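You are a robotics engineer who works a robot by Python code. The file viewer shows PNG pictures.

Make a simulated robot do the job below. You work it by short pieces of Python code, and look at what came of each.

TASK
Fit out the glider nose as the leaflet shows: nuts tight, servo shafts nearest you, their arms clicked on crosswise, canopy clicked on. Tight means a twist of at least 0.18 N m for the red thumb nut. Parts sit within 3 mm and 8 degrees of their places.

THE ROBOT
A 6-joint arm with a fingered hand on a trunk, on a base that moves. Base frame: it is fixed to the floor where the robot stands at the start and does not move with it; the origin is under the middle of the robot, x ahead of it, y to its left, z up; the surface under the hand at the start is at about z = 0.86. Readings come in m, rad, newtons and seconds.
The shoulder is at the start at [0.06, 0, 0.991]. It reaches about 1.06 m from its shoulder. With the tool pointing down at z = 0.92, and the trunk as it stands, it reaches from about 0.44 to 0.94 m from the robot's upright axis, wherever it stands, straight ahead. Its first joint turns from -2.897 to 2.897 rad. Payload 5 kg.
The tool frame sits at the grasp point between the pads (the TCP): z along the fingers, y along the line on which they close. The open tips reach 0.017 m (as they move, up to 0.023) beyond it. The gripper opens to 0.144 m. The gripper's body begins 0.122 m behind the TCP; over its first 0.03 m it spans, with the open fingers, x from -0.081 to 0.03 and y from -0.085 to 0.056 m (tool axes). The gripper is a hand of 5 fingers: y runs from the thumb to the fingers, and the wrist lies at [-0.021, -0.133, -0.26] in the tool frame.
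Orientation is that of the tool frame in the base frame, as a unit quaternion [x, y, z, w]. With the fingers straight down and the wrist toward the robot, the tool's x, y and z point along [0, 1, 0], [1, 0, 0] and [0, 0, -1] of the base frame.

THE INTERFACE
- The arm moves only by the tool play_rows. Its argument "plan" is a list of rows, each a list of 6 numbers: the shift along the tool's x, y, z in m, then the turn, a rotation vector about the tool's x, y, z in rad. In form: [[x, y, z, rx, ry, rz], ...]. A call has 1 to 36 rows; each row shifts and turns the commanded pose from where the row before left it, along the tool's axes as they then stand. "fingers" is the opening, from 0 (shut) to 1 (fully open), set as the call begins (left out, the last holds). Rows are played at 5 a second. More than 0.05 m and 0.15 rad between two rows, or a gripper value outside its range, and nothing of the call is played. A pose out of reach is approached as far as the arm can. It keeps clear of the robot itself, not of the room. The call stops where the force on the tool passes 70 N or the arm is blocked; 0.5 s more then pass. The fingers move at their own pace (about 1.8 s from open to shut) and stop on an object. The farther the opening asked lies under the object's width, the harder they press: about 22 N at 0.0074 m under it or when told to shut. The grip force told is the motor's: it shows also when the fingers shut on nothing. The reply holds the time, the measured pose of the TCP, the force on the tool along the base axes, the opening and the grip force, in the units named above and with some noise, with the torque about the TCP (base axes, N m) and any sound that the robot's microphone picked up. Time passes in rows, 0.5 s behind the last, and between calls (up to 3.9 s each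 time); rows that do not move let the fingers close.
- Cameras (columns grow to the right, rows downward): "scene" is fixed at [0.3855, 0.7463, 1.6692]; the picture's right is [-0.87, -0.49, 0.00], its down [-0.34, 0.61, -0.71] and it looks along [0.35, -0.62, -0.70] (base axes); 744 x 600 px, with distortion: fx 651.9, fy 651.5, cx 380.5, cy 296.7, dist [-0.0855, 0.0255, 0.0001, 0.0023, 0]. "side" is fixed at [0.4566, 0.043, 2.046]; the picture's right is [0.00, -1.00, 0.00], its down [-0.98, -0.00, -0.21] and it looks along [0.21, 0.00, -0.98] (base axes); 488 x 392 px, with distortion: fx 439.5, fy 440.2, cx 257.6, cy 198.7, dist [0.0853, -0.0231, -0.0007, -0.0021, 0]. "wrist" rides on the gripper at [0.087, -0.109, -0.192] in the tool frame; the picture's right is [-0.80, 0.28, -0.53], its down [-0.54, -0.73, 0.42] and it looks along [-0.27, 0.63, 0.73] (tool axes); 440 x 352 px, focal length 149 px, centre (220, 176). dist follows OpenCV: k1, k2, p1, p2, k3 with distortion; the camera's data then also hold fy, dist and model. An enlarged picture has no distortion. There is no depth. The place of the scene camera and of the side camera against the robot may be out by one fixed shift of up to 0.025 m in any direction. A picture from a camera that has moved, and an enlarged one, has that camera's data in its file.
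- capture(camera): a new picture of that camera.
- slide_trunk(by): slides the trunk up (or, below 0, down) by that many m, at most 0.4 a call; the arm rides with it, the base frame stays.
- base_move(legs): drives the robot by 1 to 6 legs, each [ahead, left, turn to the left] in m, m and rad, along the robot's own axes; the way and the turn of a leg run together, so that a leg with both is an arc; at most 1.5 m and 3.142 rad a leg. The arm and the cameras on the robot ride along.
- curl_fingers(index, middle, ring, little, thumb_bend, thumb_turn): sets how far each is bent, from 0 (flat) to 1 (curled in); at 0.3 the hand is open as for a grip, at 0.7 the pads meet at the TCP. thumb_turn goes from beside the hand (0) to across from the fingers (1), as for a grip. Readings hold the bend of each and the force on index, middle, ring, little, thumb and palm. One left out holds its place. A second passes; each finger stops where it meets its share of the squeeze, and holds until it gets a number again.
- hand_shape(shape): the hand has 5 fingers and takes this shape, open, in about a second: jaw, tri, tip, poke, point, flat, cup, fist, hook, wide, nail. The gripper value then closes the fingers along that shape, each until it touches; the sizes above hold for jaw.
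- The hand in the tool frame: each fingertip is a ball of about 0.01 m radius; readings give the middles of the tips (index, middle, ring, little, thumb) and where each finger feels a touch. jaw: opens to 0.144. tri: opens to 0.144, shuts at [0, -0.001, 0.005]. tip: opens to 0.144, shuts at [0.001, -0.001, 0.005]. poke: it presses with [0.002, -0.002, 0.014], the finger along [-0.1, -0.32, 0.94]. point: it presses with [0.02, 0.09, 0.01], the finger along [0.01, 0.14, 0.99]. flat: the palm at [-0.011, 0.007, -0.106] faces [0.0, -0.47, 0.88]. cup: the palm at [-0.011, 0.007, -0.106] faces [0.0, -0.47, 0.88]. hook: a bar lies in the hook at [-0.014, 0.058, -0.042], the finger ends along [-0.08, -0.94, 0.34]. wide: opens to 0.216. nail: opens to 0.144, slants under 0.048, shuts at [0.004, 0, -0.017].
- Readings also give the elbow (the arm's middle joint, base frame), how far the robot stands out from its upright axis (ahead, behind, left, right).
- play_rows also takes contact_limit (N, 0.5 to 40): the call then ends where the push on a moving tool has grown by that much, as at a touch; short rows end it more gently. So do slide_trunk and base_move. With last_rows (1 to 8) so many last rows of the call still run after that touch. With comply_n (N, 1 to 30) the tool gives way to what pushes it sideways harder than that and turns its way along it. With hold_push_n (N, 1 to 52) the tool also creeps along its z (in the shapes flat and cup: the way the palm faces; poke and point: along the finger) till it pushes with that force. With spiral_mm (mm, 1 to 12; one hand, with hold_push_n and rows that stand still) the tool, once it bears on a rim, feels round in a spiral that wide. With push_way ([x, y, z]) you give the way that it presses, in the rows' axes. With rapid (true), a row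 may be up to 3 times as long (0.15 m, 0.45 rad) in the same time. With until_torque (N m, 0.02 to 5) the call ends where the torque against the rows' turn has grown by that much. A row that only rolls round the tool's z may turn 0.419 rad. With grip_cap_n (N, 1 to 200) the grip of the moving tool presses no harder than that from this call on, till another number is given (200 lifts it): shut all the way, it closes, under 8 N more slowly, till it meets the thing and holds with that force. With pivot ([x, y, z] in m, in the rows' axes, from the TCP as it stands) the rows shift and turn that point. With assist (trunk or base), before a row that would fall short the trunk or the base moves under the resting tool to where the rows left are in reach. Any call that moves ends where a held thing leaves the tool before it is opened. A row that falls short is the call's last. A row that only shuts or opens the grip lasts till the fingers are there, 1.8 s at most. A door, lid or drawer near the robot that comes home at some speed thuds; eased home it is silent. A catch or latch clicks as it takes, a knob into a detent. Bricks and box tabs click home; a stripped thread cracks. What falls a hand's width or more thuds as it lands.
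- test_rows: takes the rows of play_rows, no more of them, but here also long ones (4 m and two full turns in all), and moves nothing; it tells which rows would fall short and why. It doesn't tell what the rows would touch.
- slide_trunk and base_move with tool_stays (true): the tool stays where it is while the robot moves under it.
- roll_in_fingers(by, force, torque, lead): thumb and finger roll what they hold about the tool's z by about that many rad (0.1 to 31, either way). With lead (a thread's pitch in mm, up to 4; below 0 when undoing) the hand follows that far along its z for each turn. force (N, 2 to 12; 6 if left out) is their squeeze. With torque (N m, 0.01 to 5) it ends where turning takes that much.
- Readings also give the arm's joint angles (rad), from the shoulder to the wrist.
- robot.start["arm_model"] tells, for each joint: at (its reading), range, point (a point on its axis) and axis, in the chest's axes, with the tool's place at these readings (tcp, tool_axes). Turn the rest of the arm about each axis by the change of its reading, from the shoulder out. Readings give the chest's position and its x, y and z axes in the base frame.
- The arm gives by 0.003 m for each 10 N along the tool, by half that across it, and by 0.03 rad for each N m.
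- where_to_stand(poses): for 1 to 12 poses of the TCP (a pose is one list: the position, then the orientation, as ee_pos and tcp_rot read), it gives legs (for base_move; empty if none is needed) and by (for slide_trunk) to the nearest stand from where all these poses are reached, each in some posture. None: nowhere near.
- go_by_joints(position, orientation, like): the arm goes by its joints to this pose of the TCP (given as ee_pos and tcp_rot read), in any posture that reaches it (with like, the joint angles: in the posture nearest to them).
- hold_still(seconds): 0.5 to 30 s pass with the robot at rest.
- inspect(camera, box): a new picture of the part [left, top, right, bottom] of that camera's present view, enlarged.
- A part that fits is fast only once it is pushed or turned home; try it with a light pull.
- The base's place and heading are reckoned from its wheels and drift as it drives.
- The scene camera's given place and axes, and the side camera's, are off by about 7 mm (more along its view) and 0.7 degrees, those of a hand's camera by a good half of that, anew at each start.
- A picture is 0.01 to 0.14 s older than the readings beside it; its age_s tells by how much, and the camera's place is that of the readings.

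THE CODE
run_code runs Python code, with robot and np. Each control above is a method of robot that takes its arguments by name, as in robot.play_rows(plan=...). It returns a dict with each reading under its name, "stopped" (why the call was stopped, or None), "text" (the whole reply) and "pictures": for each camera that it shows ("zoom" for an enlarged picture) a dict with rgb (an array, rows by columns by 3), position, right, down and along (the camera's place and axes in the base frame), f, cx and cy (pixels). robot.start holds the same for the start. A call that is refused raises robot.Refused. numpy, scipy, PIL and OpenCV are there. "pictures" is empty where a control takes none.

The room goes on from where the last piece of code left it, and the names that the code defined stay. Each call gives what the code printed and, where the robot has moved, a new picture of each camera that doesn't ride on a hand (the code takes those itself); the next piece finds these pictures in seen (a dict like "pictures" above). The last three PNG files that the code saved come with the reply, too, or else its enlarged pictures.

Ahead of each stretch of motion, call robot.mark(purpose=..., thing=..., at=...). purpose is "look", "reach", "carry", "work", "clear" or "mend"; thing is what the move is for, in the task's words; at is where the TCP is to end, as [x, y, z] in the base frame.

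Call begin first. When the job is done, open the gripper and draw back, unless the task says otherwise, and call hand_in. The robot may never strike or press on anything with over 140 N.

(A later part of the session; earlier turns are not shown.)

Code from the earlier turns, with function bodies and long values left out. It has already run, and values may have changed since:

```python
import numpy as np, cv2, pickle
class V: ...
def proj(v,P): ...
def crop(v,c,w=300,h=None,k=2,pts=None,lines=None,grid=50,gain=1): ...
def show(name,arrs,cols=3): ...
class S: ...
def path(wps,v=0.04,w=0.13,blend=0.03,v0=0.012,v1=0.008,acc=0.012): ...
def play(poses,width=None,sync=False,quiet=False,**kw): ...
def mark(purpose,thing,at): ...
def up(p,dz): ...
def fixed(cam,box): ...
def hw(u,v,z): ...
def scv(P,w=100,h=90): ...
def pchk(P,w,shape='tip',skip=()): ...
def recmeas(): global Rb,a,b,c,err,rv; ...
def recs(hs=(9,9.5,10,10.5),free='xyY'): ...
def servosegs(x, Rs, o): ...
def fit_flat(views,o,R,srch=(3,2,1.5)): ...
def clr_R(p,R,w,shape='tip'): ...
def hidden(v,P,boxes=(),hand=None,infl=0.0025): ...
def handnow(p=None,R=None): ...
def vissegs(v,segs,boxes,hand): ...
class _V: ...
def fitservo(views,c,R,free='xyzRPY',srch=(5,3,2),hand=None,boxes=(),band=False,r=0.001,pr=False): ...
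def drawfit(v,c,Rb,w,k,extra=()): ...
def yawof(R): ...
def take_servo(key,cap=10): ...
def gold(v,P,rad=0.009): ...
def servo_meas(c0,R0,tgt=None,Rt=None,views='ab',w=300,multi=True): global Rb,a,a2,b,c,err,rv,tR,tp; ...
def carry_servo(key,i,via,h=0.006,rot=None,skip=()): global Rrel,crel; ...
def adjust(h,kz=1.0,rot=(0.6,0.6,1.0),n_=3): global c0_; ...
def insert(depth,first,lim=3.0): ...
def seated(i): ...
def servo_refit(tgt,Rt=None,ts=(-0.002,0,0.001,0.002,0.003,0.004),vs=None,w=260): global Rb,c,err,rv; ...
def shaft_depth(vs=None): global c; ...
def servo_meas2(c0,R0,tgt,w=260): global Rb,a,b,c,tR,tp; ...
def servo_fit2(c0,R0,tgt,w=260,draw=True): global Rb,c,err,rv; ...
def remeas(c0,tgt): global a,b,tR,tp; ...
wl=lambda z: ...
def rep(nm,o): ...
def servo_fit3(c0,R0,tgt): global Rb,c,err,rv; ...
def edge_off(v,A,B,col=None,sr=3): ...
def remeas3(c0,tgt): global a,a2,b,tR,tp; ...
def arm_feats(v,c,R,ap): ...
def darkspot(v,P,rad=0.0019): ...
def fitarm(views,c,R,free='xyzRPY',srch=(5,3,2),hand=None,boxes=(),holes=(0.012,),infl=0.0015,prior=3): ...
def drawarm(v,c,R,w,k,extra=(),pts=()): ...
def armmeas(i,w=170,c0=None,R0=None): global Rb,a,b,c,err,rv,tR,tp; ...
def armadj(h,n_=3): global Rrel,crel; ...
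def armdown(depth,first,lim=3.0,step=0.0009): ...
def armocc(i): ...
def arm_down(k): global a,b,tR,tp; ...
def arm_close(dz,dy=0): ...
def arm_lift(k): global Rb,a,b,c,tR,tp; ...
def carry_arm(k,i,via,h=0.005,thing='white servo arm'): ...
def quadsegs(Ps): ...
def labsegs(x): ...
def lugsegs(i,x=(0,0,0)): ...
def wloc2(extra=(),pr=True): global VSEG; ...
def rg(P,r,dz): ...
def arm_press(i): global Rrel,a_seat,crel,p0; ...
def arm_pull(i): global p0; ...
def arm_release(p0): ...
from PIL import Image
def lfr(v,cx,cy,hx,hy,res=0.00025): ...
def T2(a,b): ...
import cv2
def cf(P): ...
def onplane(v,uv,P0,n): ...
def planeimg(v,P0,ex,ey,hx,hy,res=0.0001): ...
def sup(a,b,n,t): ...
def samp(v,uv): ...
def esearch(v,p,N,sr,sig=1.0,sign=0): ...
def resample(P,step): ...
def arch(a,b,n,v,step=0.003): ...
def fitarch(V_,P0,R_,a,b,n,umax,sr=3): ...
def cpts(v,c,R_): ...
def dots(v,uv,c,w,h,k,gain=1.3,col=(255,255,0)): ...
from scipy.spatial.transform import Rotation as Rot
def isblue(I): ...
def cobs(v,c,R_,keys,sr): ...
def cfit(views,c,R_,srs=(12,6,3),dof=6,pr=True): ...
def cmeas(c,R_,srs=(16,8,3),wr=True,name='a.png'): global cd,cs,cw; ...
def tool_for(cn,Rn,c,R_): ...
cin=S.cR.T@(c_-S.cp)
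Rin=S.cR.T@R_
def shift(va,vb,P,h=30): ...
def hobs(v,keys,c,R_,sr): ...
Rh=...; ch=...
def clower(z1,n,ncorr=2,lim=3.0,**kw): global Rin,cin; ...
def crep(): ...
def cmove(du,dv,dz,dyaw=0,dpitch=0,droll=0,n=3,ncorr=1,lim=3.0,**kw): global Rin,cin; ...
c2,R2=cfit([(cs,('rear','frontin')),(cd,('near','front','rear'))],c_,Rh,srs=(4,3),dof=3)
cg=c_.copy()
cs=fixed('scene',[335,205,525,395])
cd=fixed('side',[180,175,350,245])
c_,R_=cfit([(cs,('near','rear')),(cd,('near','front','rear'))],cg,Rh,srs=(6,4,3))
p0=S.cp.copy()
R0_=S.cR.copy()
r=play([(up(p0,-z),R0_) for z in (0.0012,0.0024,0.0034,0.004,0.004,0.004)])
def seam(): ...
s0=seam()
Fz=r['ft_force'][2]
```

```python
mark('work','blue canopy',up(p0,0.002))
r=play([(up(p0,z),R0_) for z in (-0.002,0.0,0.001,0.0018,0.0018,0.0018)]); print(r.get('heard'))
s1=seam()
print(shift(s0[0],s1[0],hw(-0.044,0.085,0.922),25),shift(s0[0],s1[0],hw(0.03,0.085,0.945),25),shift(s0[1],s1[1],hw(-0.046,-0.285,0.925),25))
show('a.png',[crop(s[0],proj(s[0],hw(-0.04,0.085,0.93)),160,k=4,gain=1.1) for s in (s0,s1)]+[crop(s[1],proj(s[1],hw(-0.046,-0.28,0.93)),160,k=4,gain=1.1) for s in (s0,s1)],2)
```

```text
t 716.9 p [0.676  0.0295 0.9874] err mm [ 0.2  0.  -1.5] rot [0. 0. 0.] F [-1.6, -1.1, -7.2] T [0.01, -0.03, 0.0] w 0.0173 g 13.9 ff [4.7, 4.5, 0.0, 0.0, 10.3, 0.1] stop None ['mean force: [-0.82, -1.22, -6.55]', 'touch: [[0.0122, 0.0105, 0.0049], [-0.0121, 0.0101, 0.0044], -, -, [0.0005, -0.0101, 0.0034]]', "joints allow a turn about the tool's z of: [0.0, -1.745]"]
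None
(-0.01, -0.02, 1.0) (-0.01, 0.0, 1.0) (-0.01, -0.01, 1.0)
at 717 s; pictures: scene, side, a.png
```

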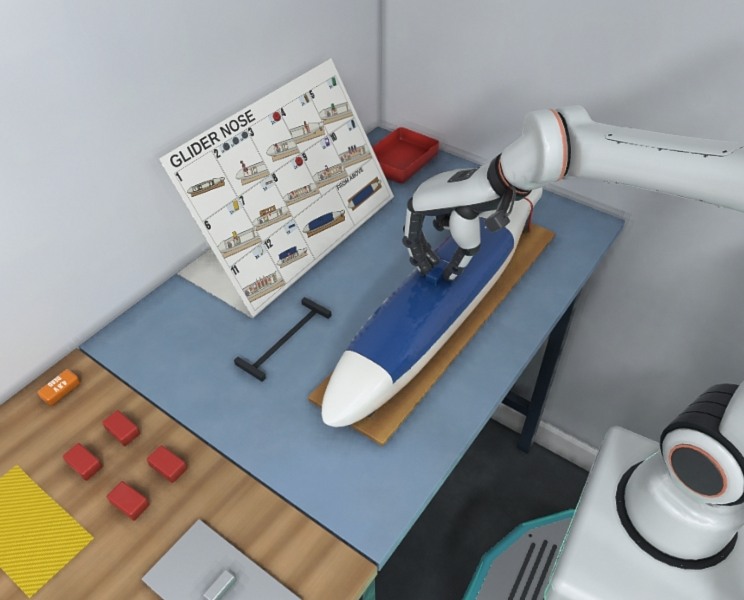

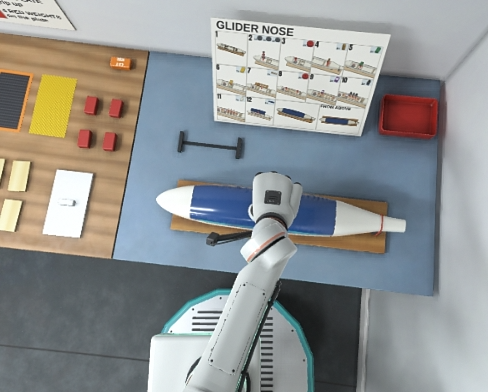

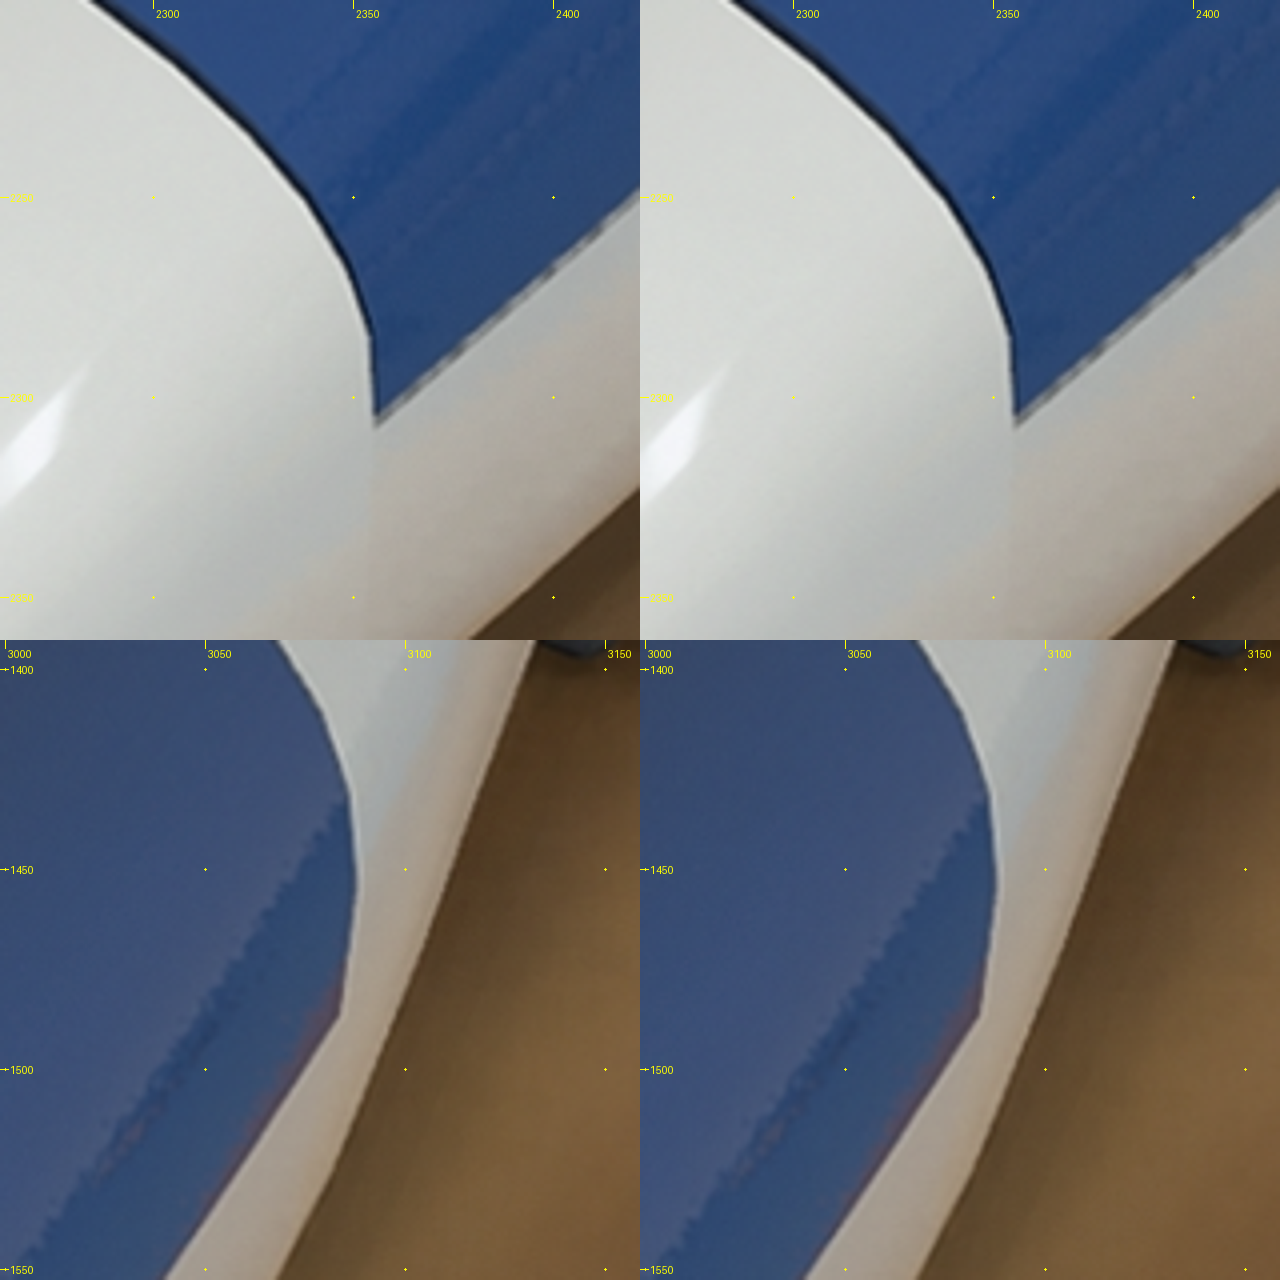

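```python
PE=np.array([0.635,0.04,1.15])
mark('clear','blue canopy',PE)
r=play([(up(p0,0.0),R0_),(up(p0,-0.0003),R0_),(up(p0,-0.0003),R0_)],width=0.045,grip_cap_n=200); print(r.get('heard'))
if r['grip_width']>0.025 and max(r.get('finger_forces',r.get('finger forces',[0])))<0.8:
    P_=path([(up(p0,0.06),R0_),(PE,R0_)],v=0.035,v0=0.006,v1=0.01)
    pchk(P_,0.1,'tip',('canopy',))
    r=play(P_,width=0.11); print(r.get('heard'))
```

```text
t 718.0 p [0.6755 0.0284 0.9878] err mm [-0.3 -1.1  1. ] rot [-0. -3.  0.] F [-0.3, -0.1, 0.5] T [0.0, 0.01, 0.0] w 0.0386 g 0.1 ff [0.1, 0.0, 0.1, 0.0, 0.0, 0.0] stop None ["joints allow a turn about the tool's z of: [0.0, -1.745]"]
None
rows 8 clear ((39, 'armon0', 12), 0) every row is in reach
t 720.1 p [0.6347 0.0399 1.1509] err mm [-0.3 -0.1  0.9] rot [-2. -4. -0.] F [0.3, 1.1, -0.1] T [-0.03, -0.03, -0.01] w 0.1099 g 0.1 ff [0.1, 0.0, 0.1, 0.0, 0.0, 0.1] stop None ["joints allow a turn about the tool's z of: [2.094, -1.571]"]
None
at 720 s; pictures: scene, side
```

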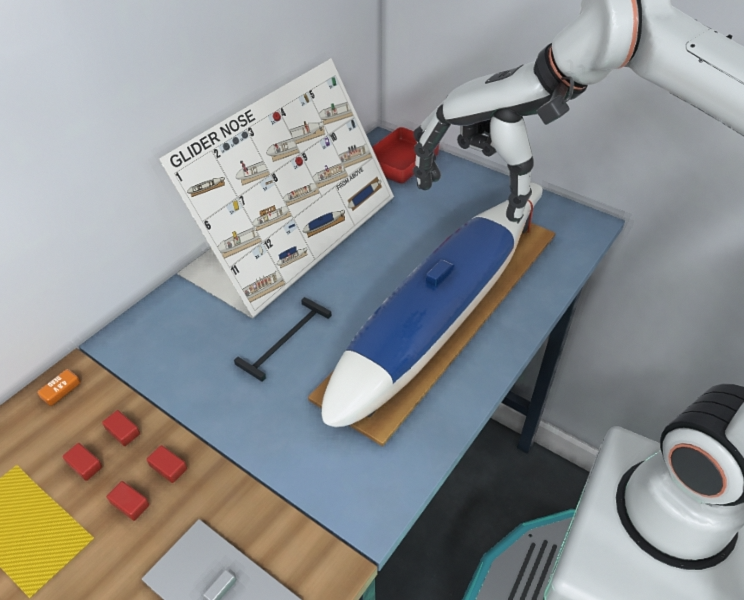

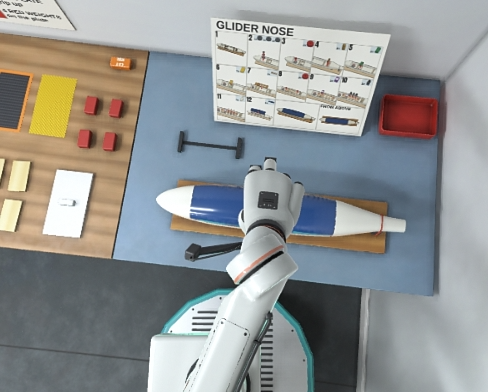

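```python
fs=fixed('scene',[300,175,565,450]); fd=fixed('side',[150,170,415,260])
print('seam',shift(s0[0],fs,hw(-0.044,0.085,0.922),25),shift(s0[1],fs,hw(-0.046,-0.285,0.925),25))
show('a.png',[crop(fs,proj(fs,hw(0,-0.09,0.92)),1500,1550,k=0.9,gain=1.1,grid=2000)],1)
p_s=robot.start['pictures']; n_s=robot.capture(camera='scene')['pictures']['scene']['rgb']; n_d=robot.capture(camera='side')['pictures']['side']['rgb']
Image.fromarray(np.hstack([p_s['scene']['rgb'],n_s])).save('b.png')
Image.fromarray(cv2.resize(np.hstack([p_s['side']['rgb'],n_d]),None,fx=1.6,fy=1.6,interpolation=cv2.INTER_CUBIC)).save('c.png')
```

```text
seam (-0.01, -0.22, 0.995) (-0.02, -0.04, 0.998)
at 720 s; pictures: a.png, b.png, c.png
```

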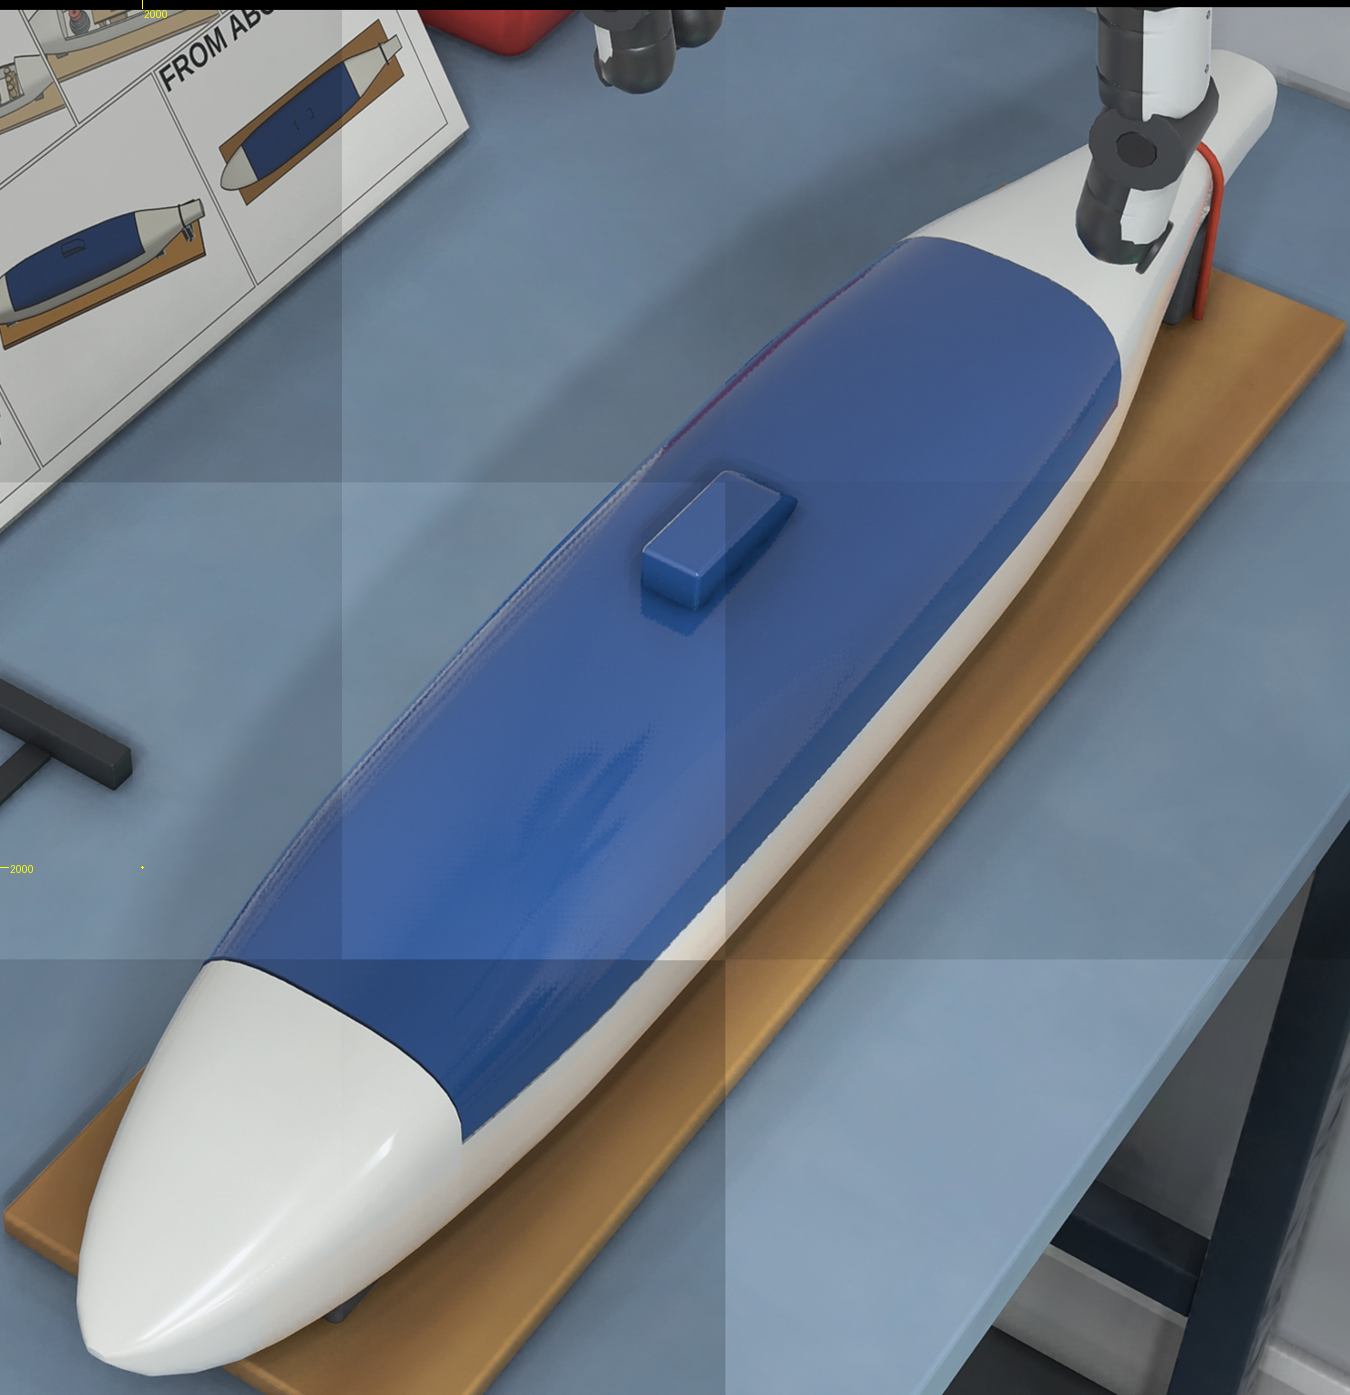

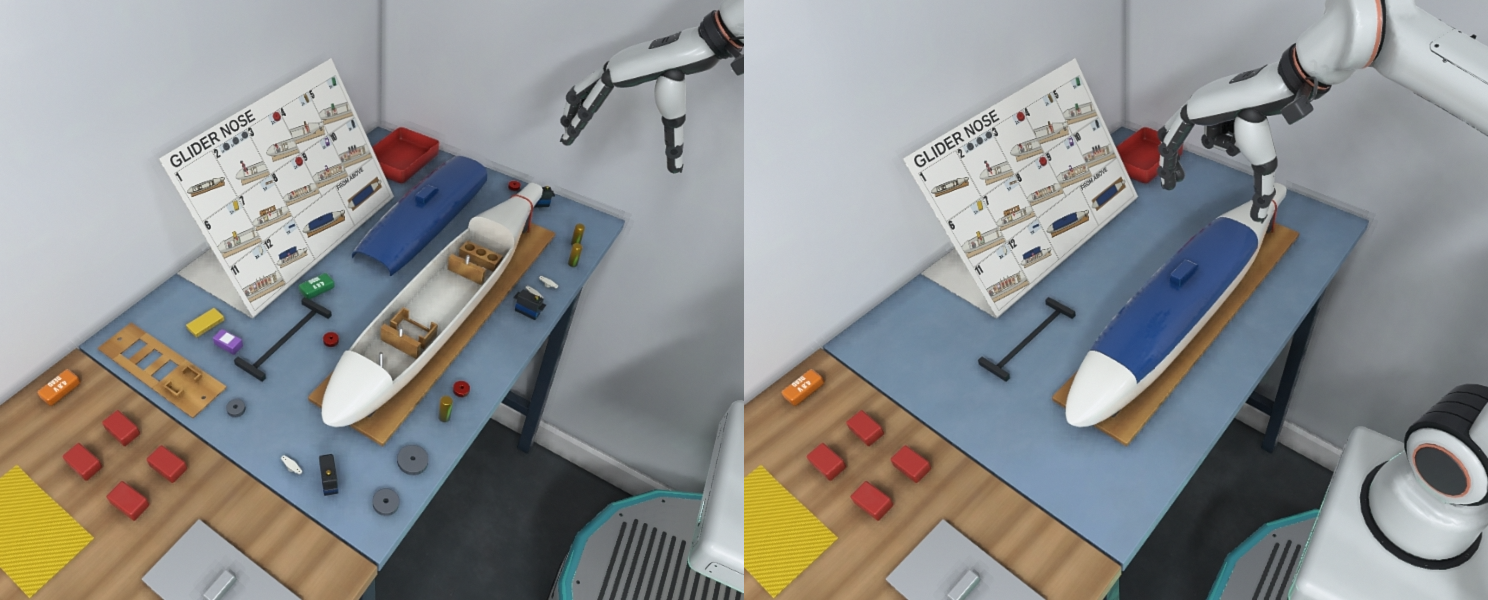

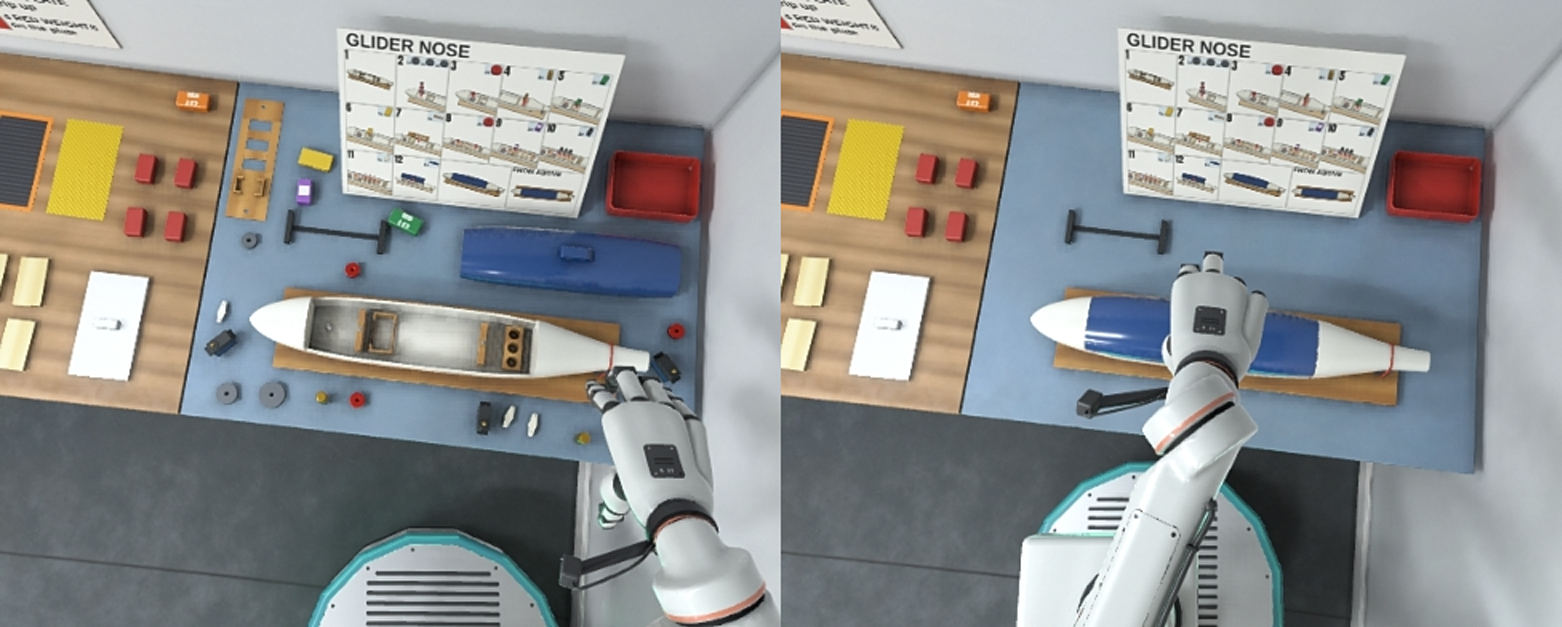

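Request:
hand_in()

```text
Handed in.
```

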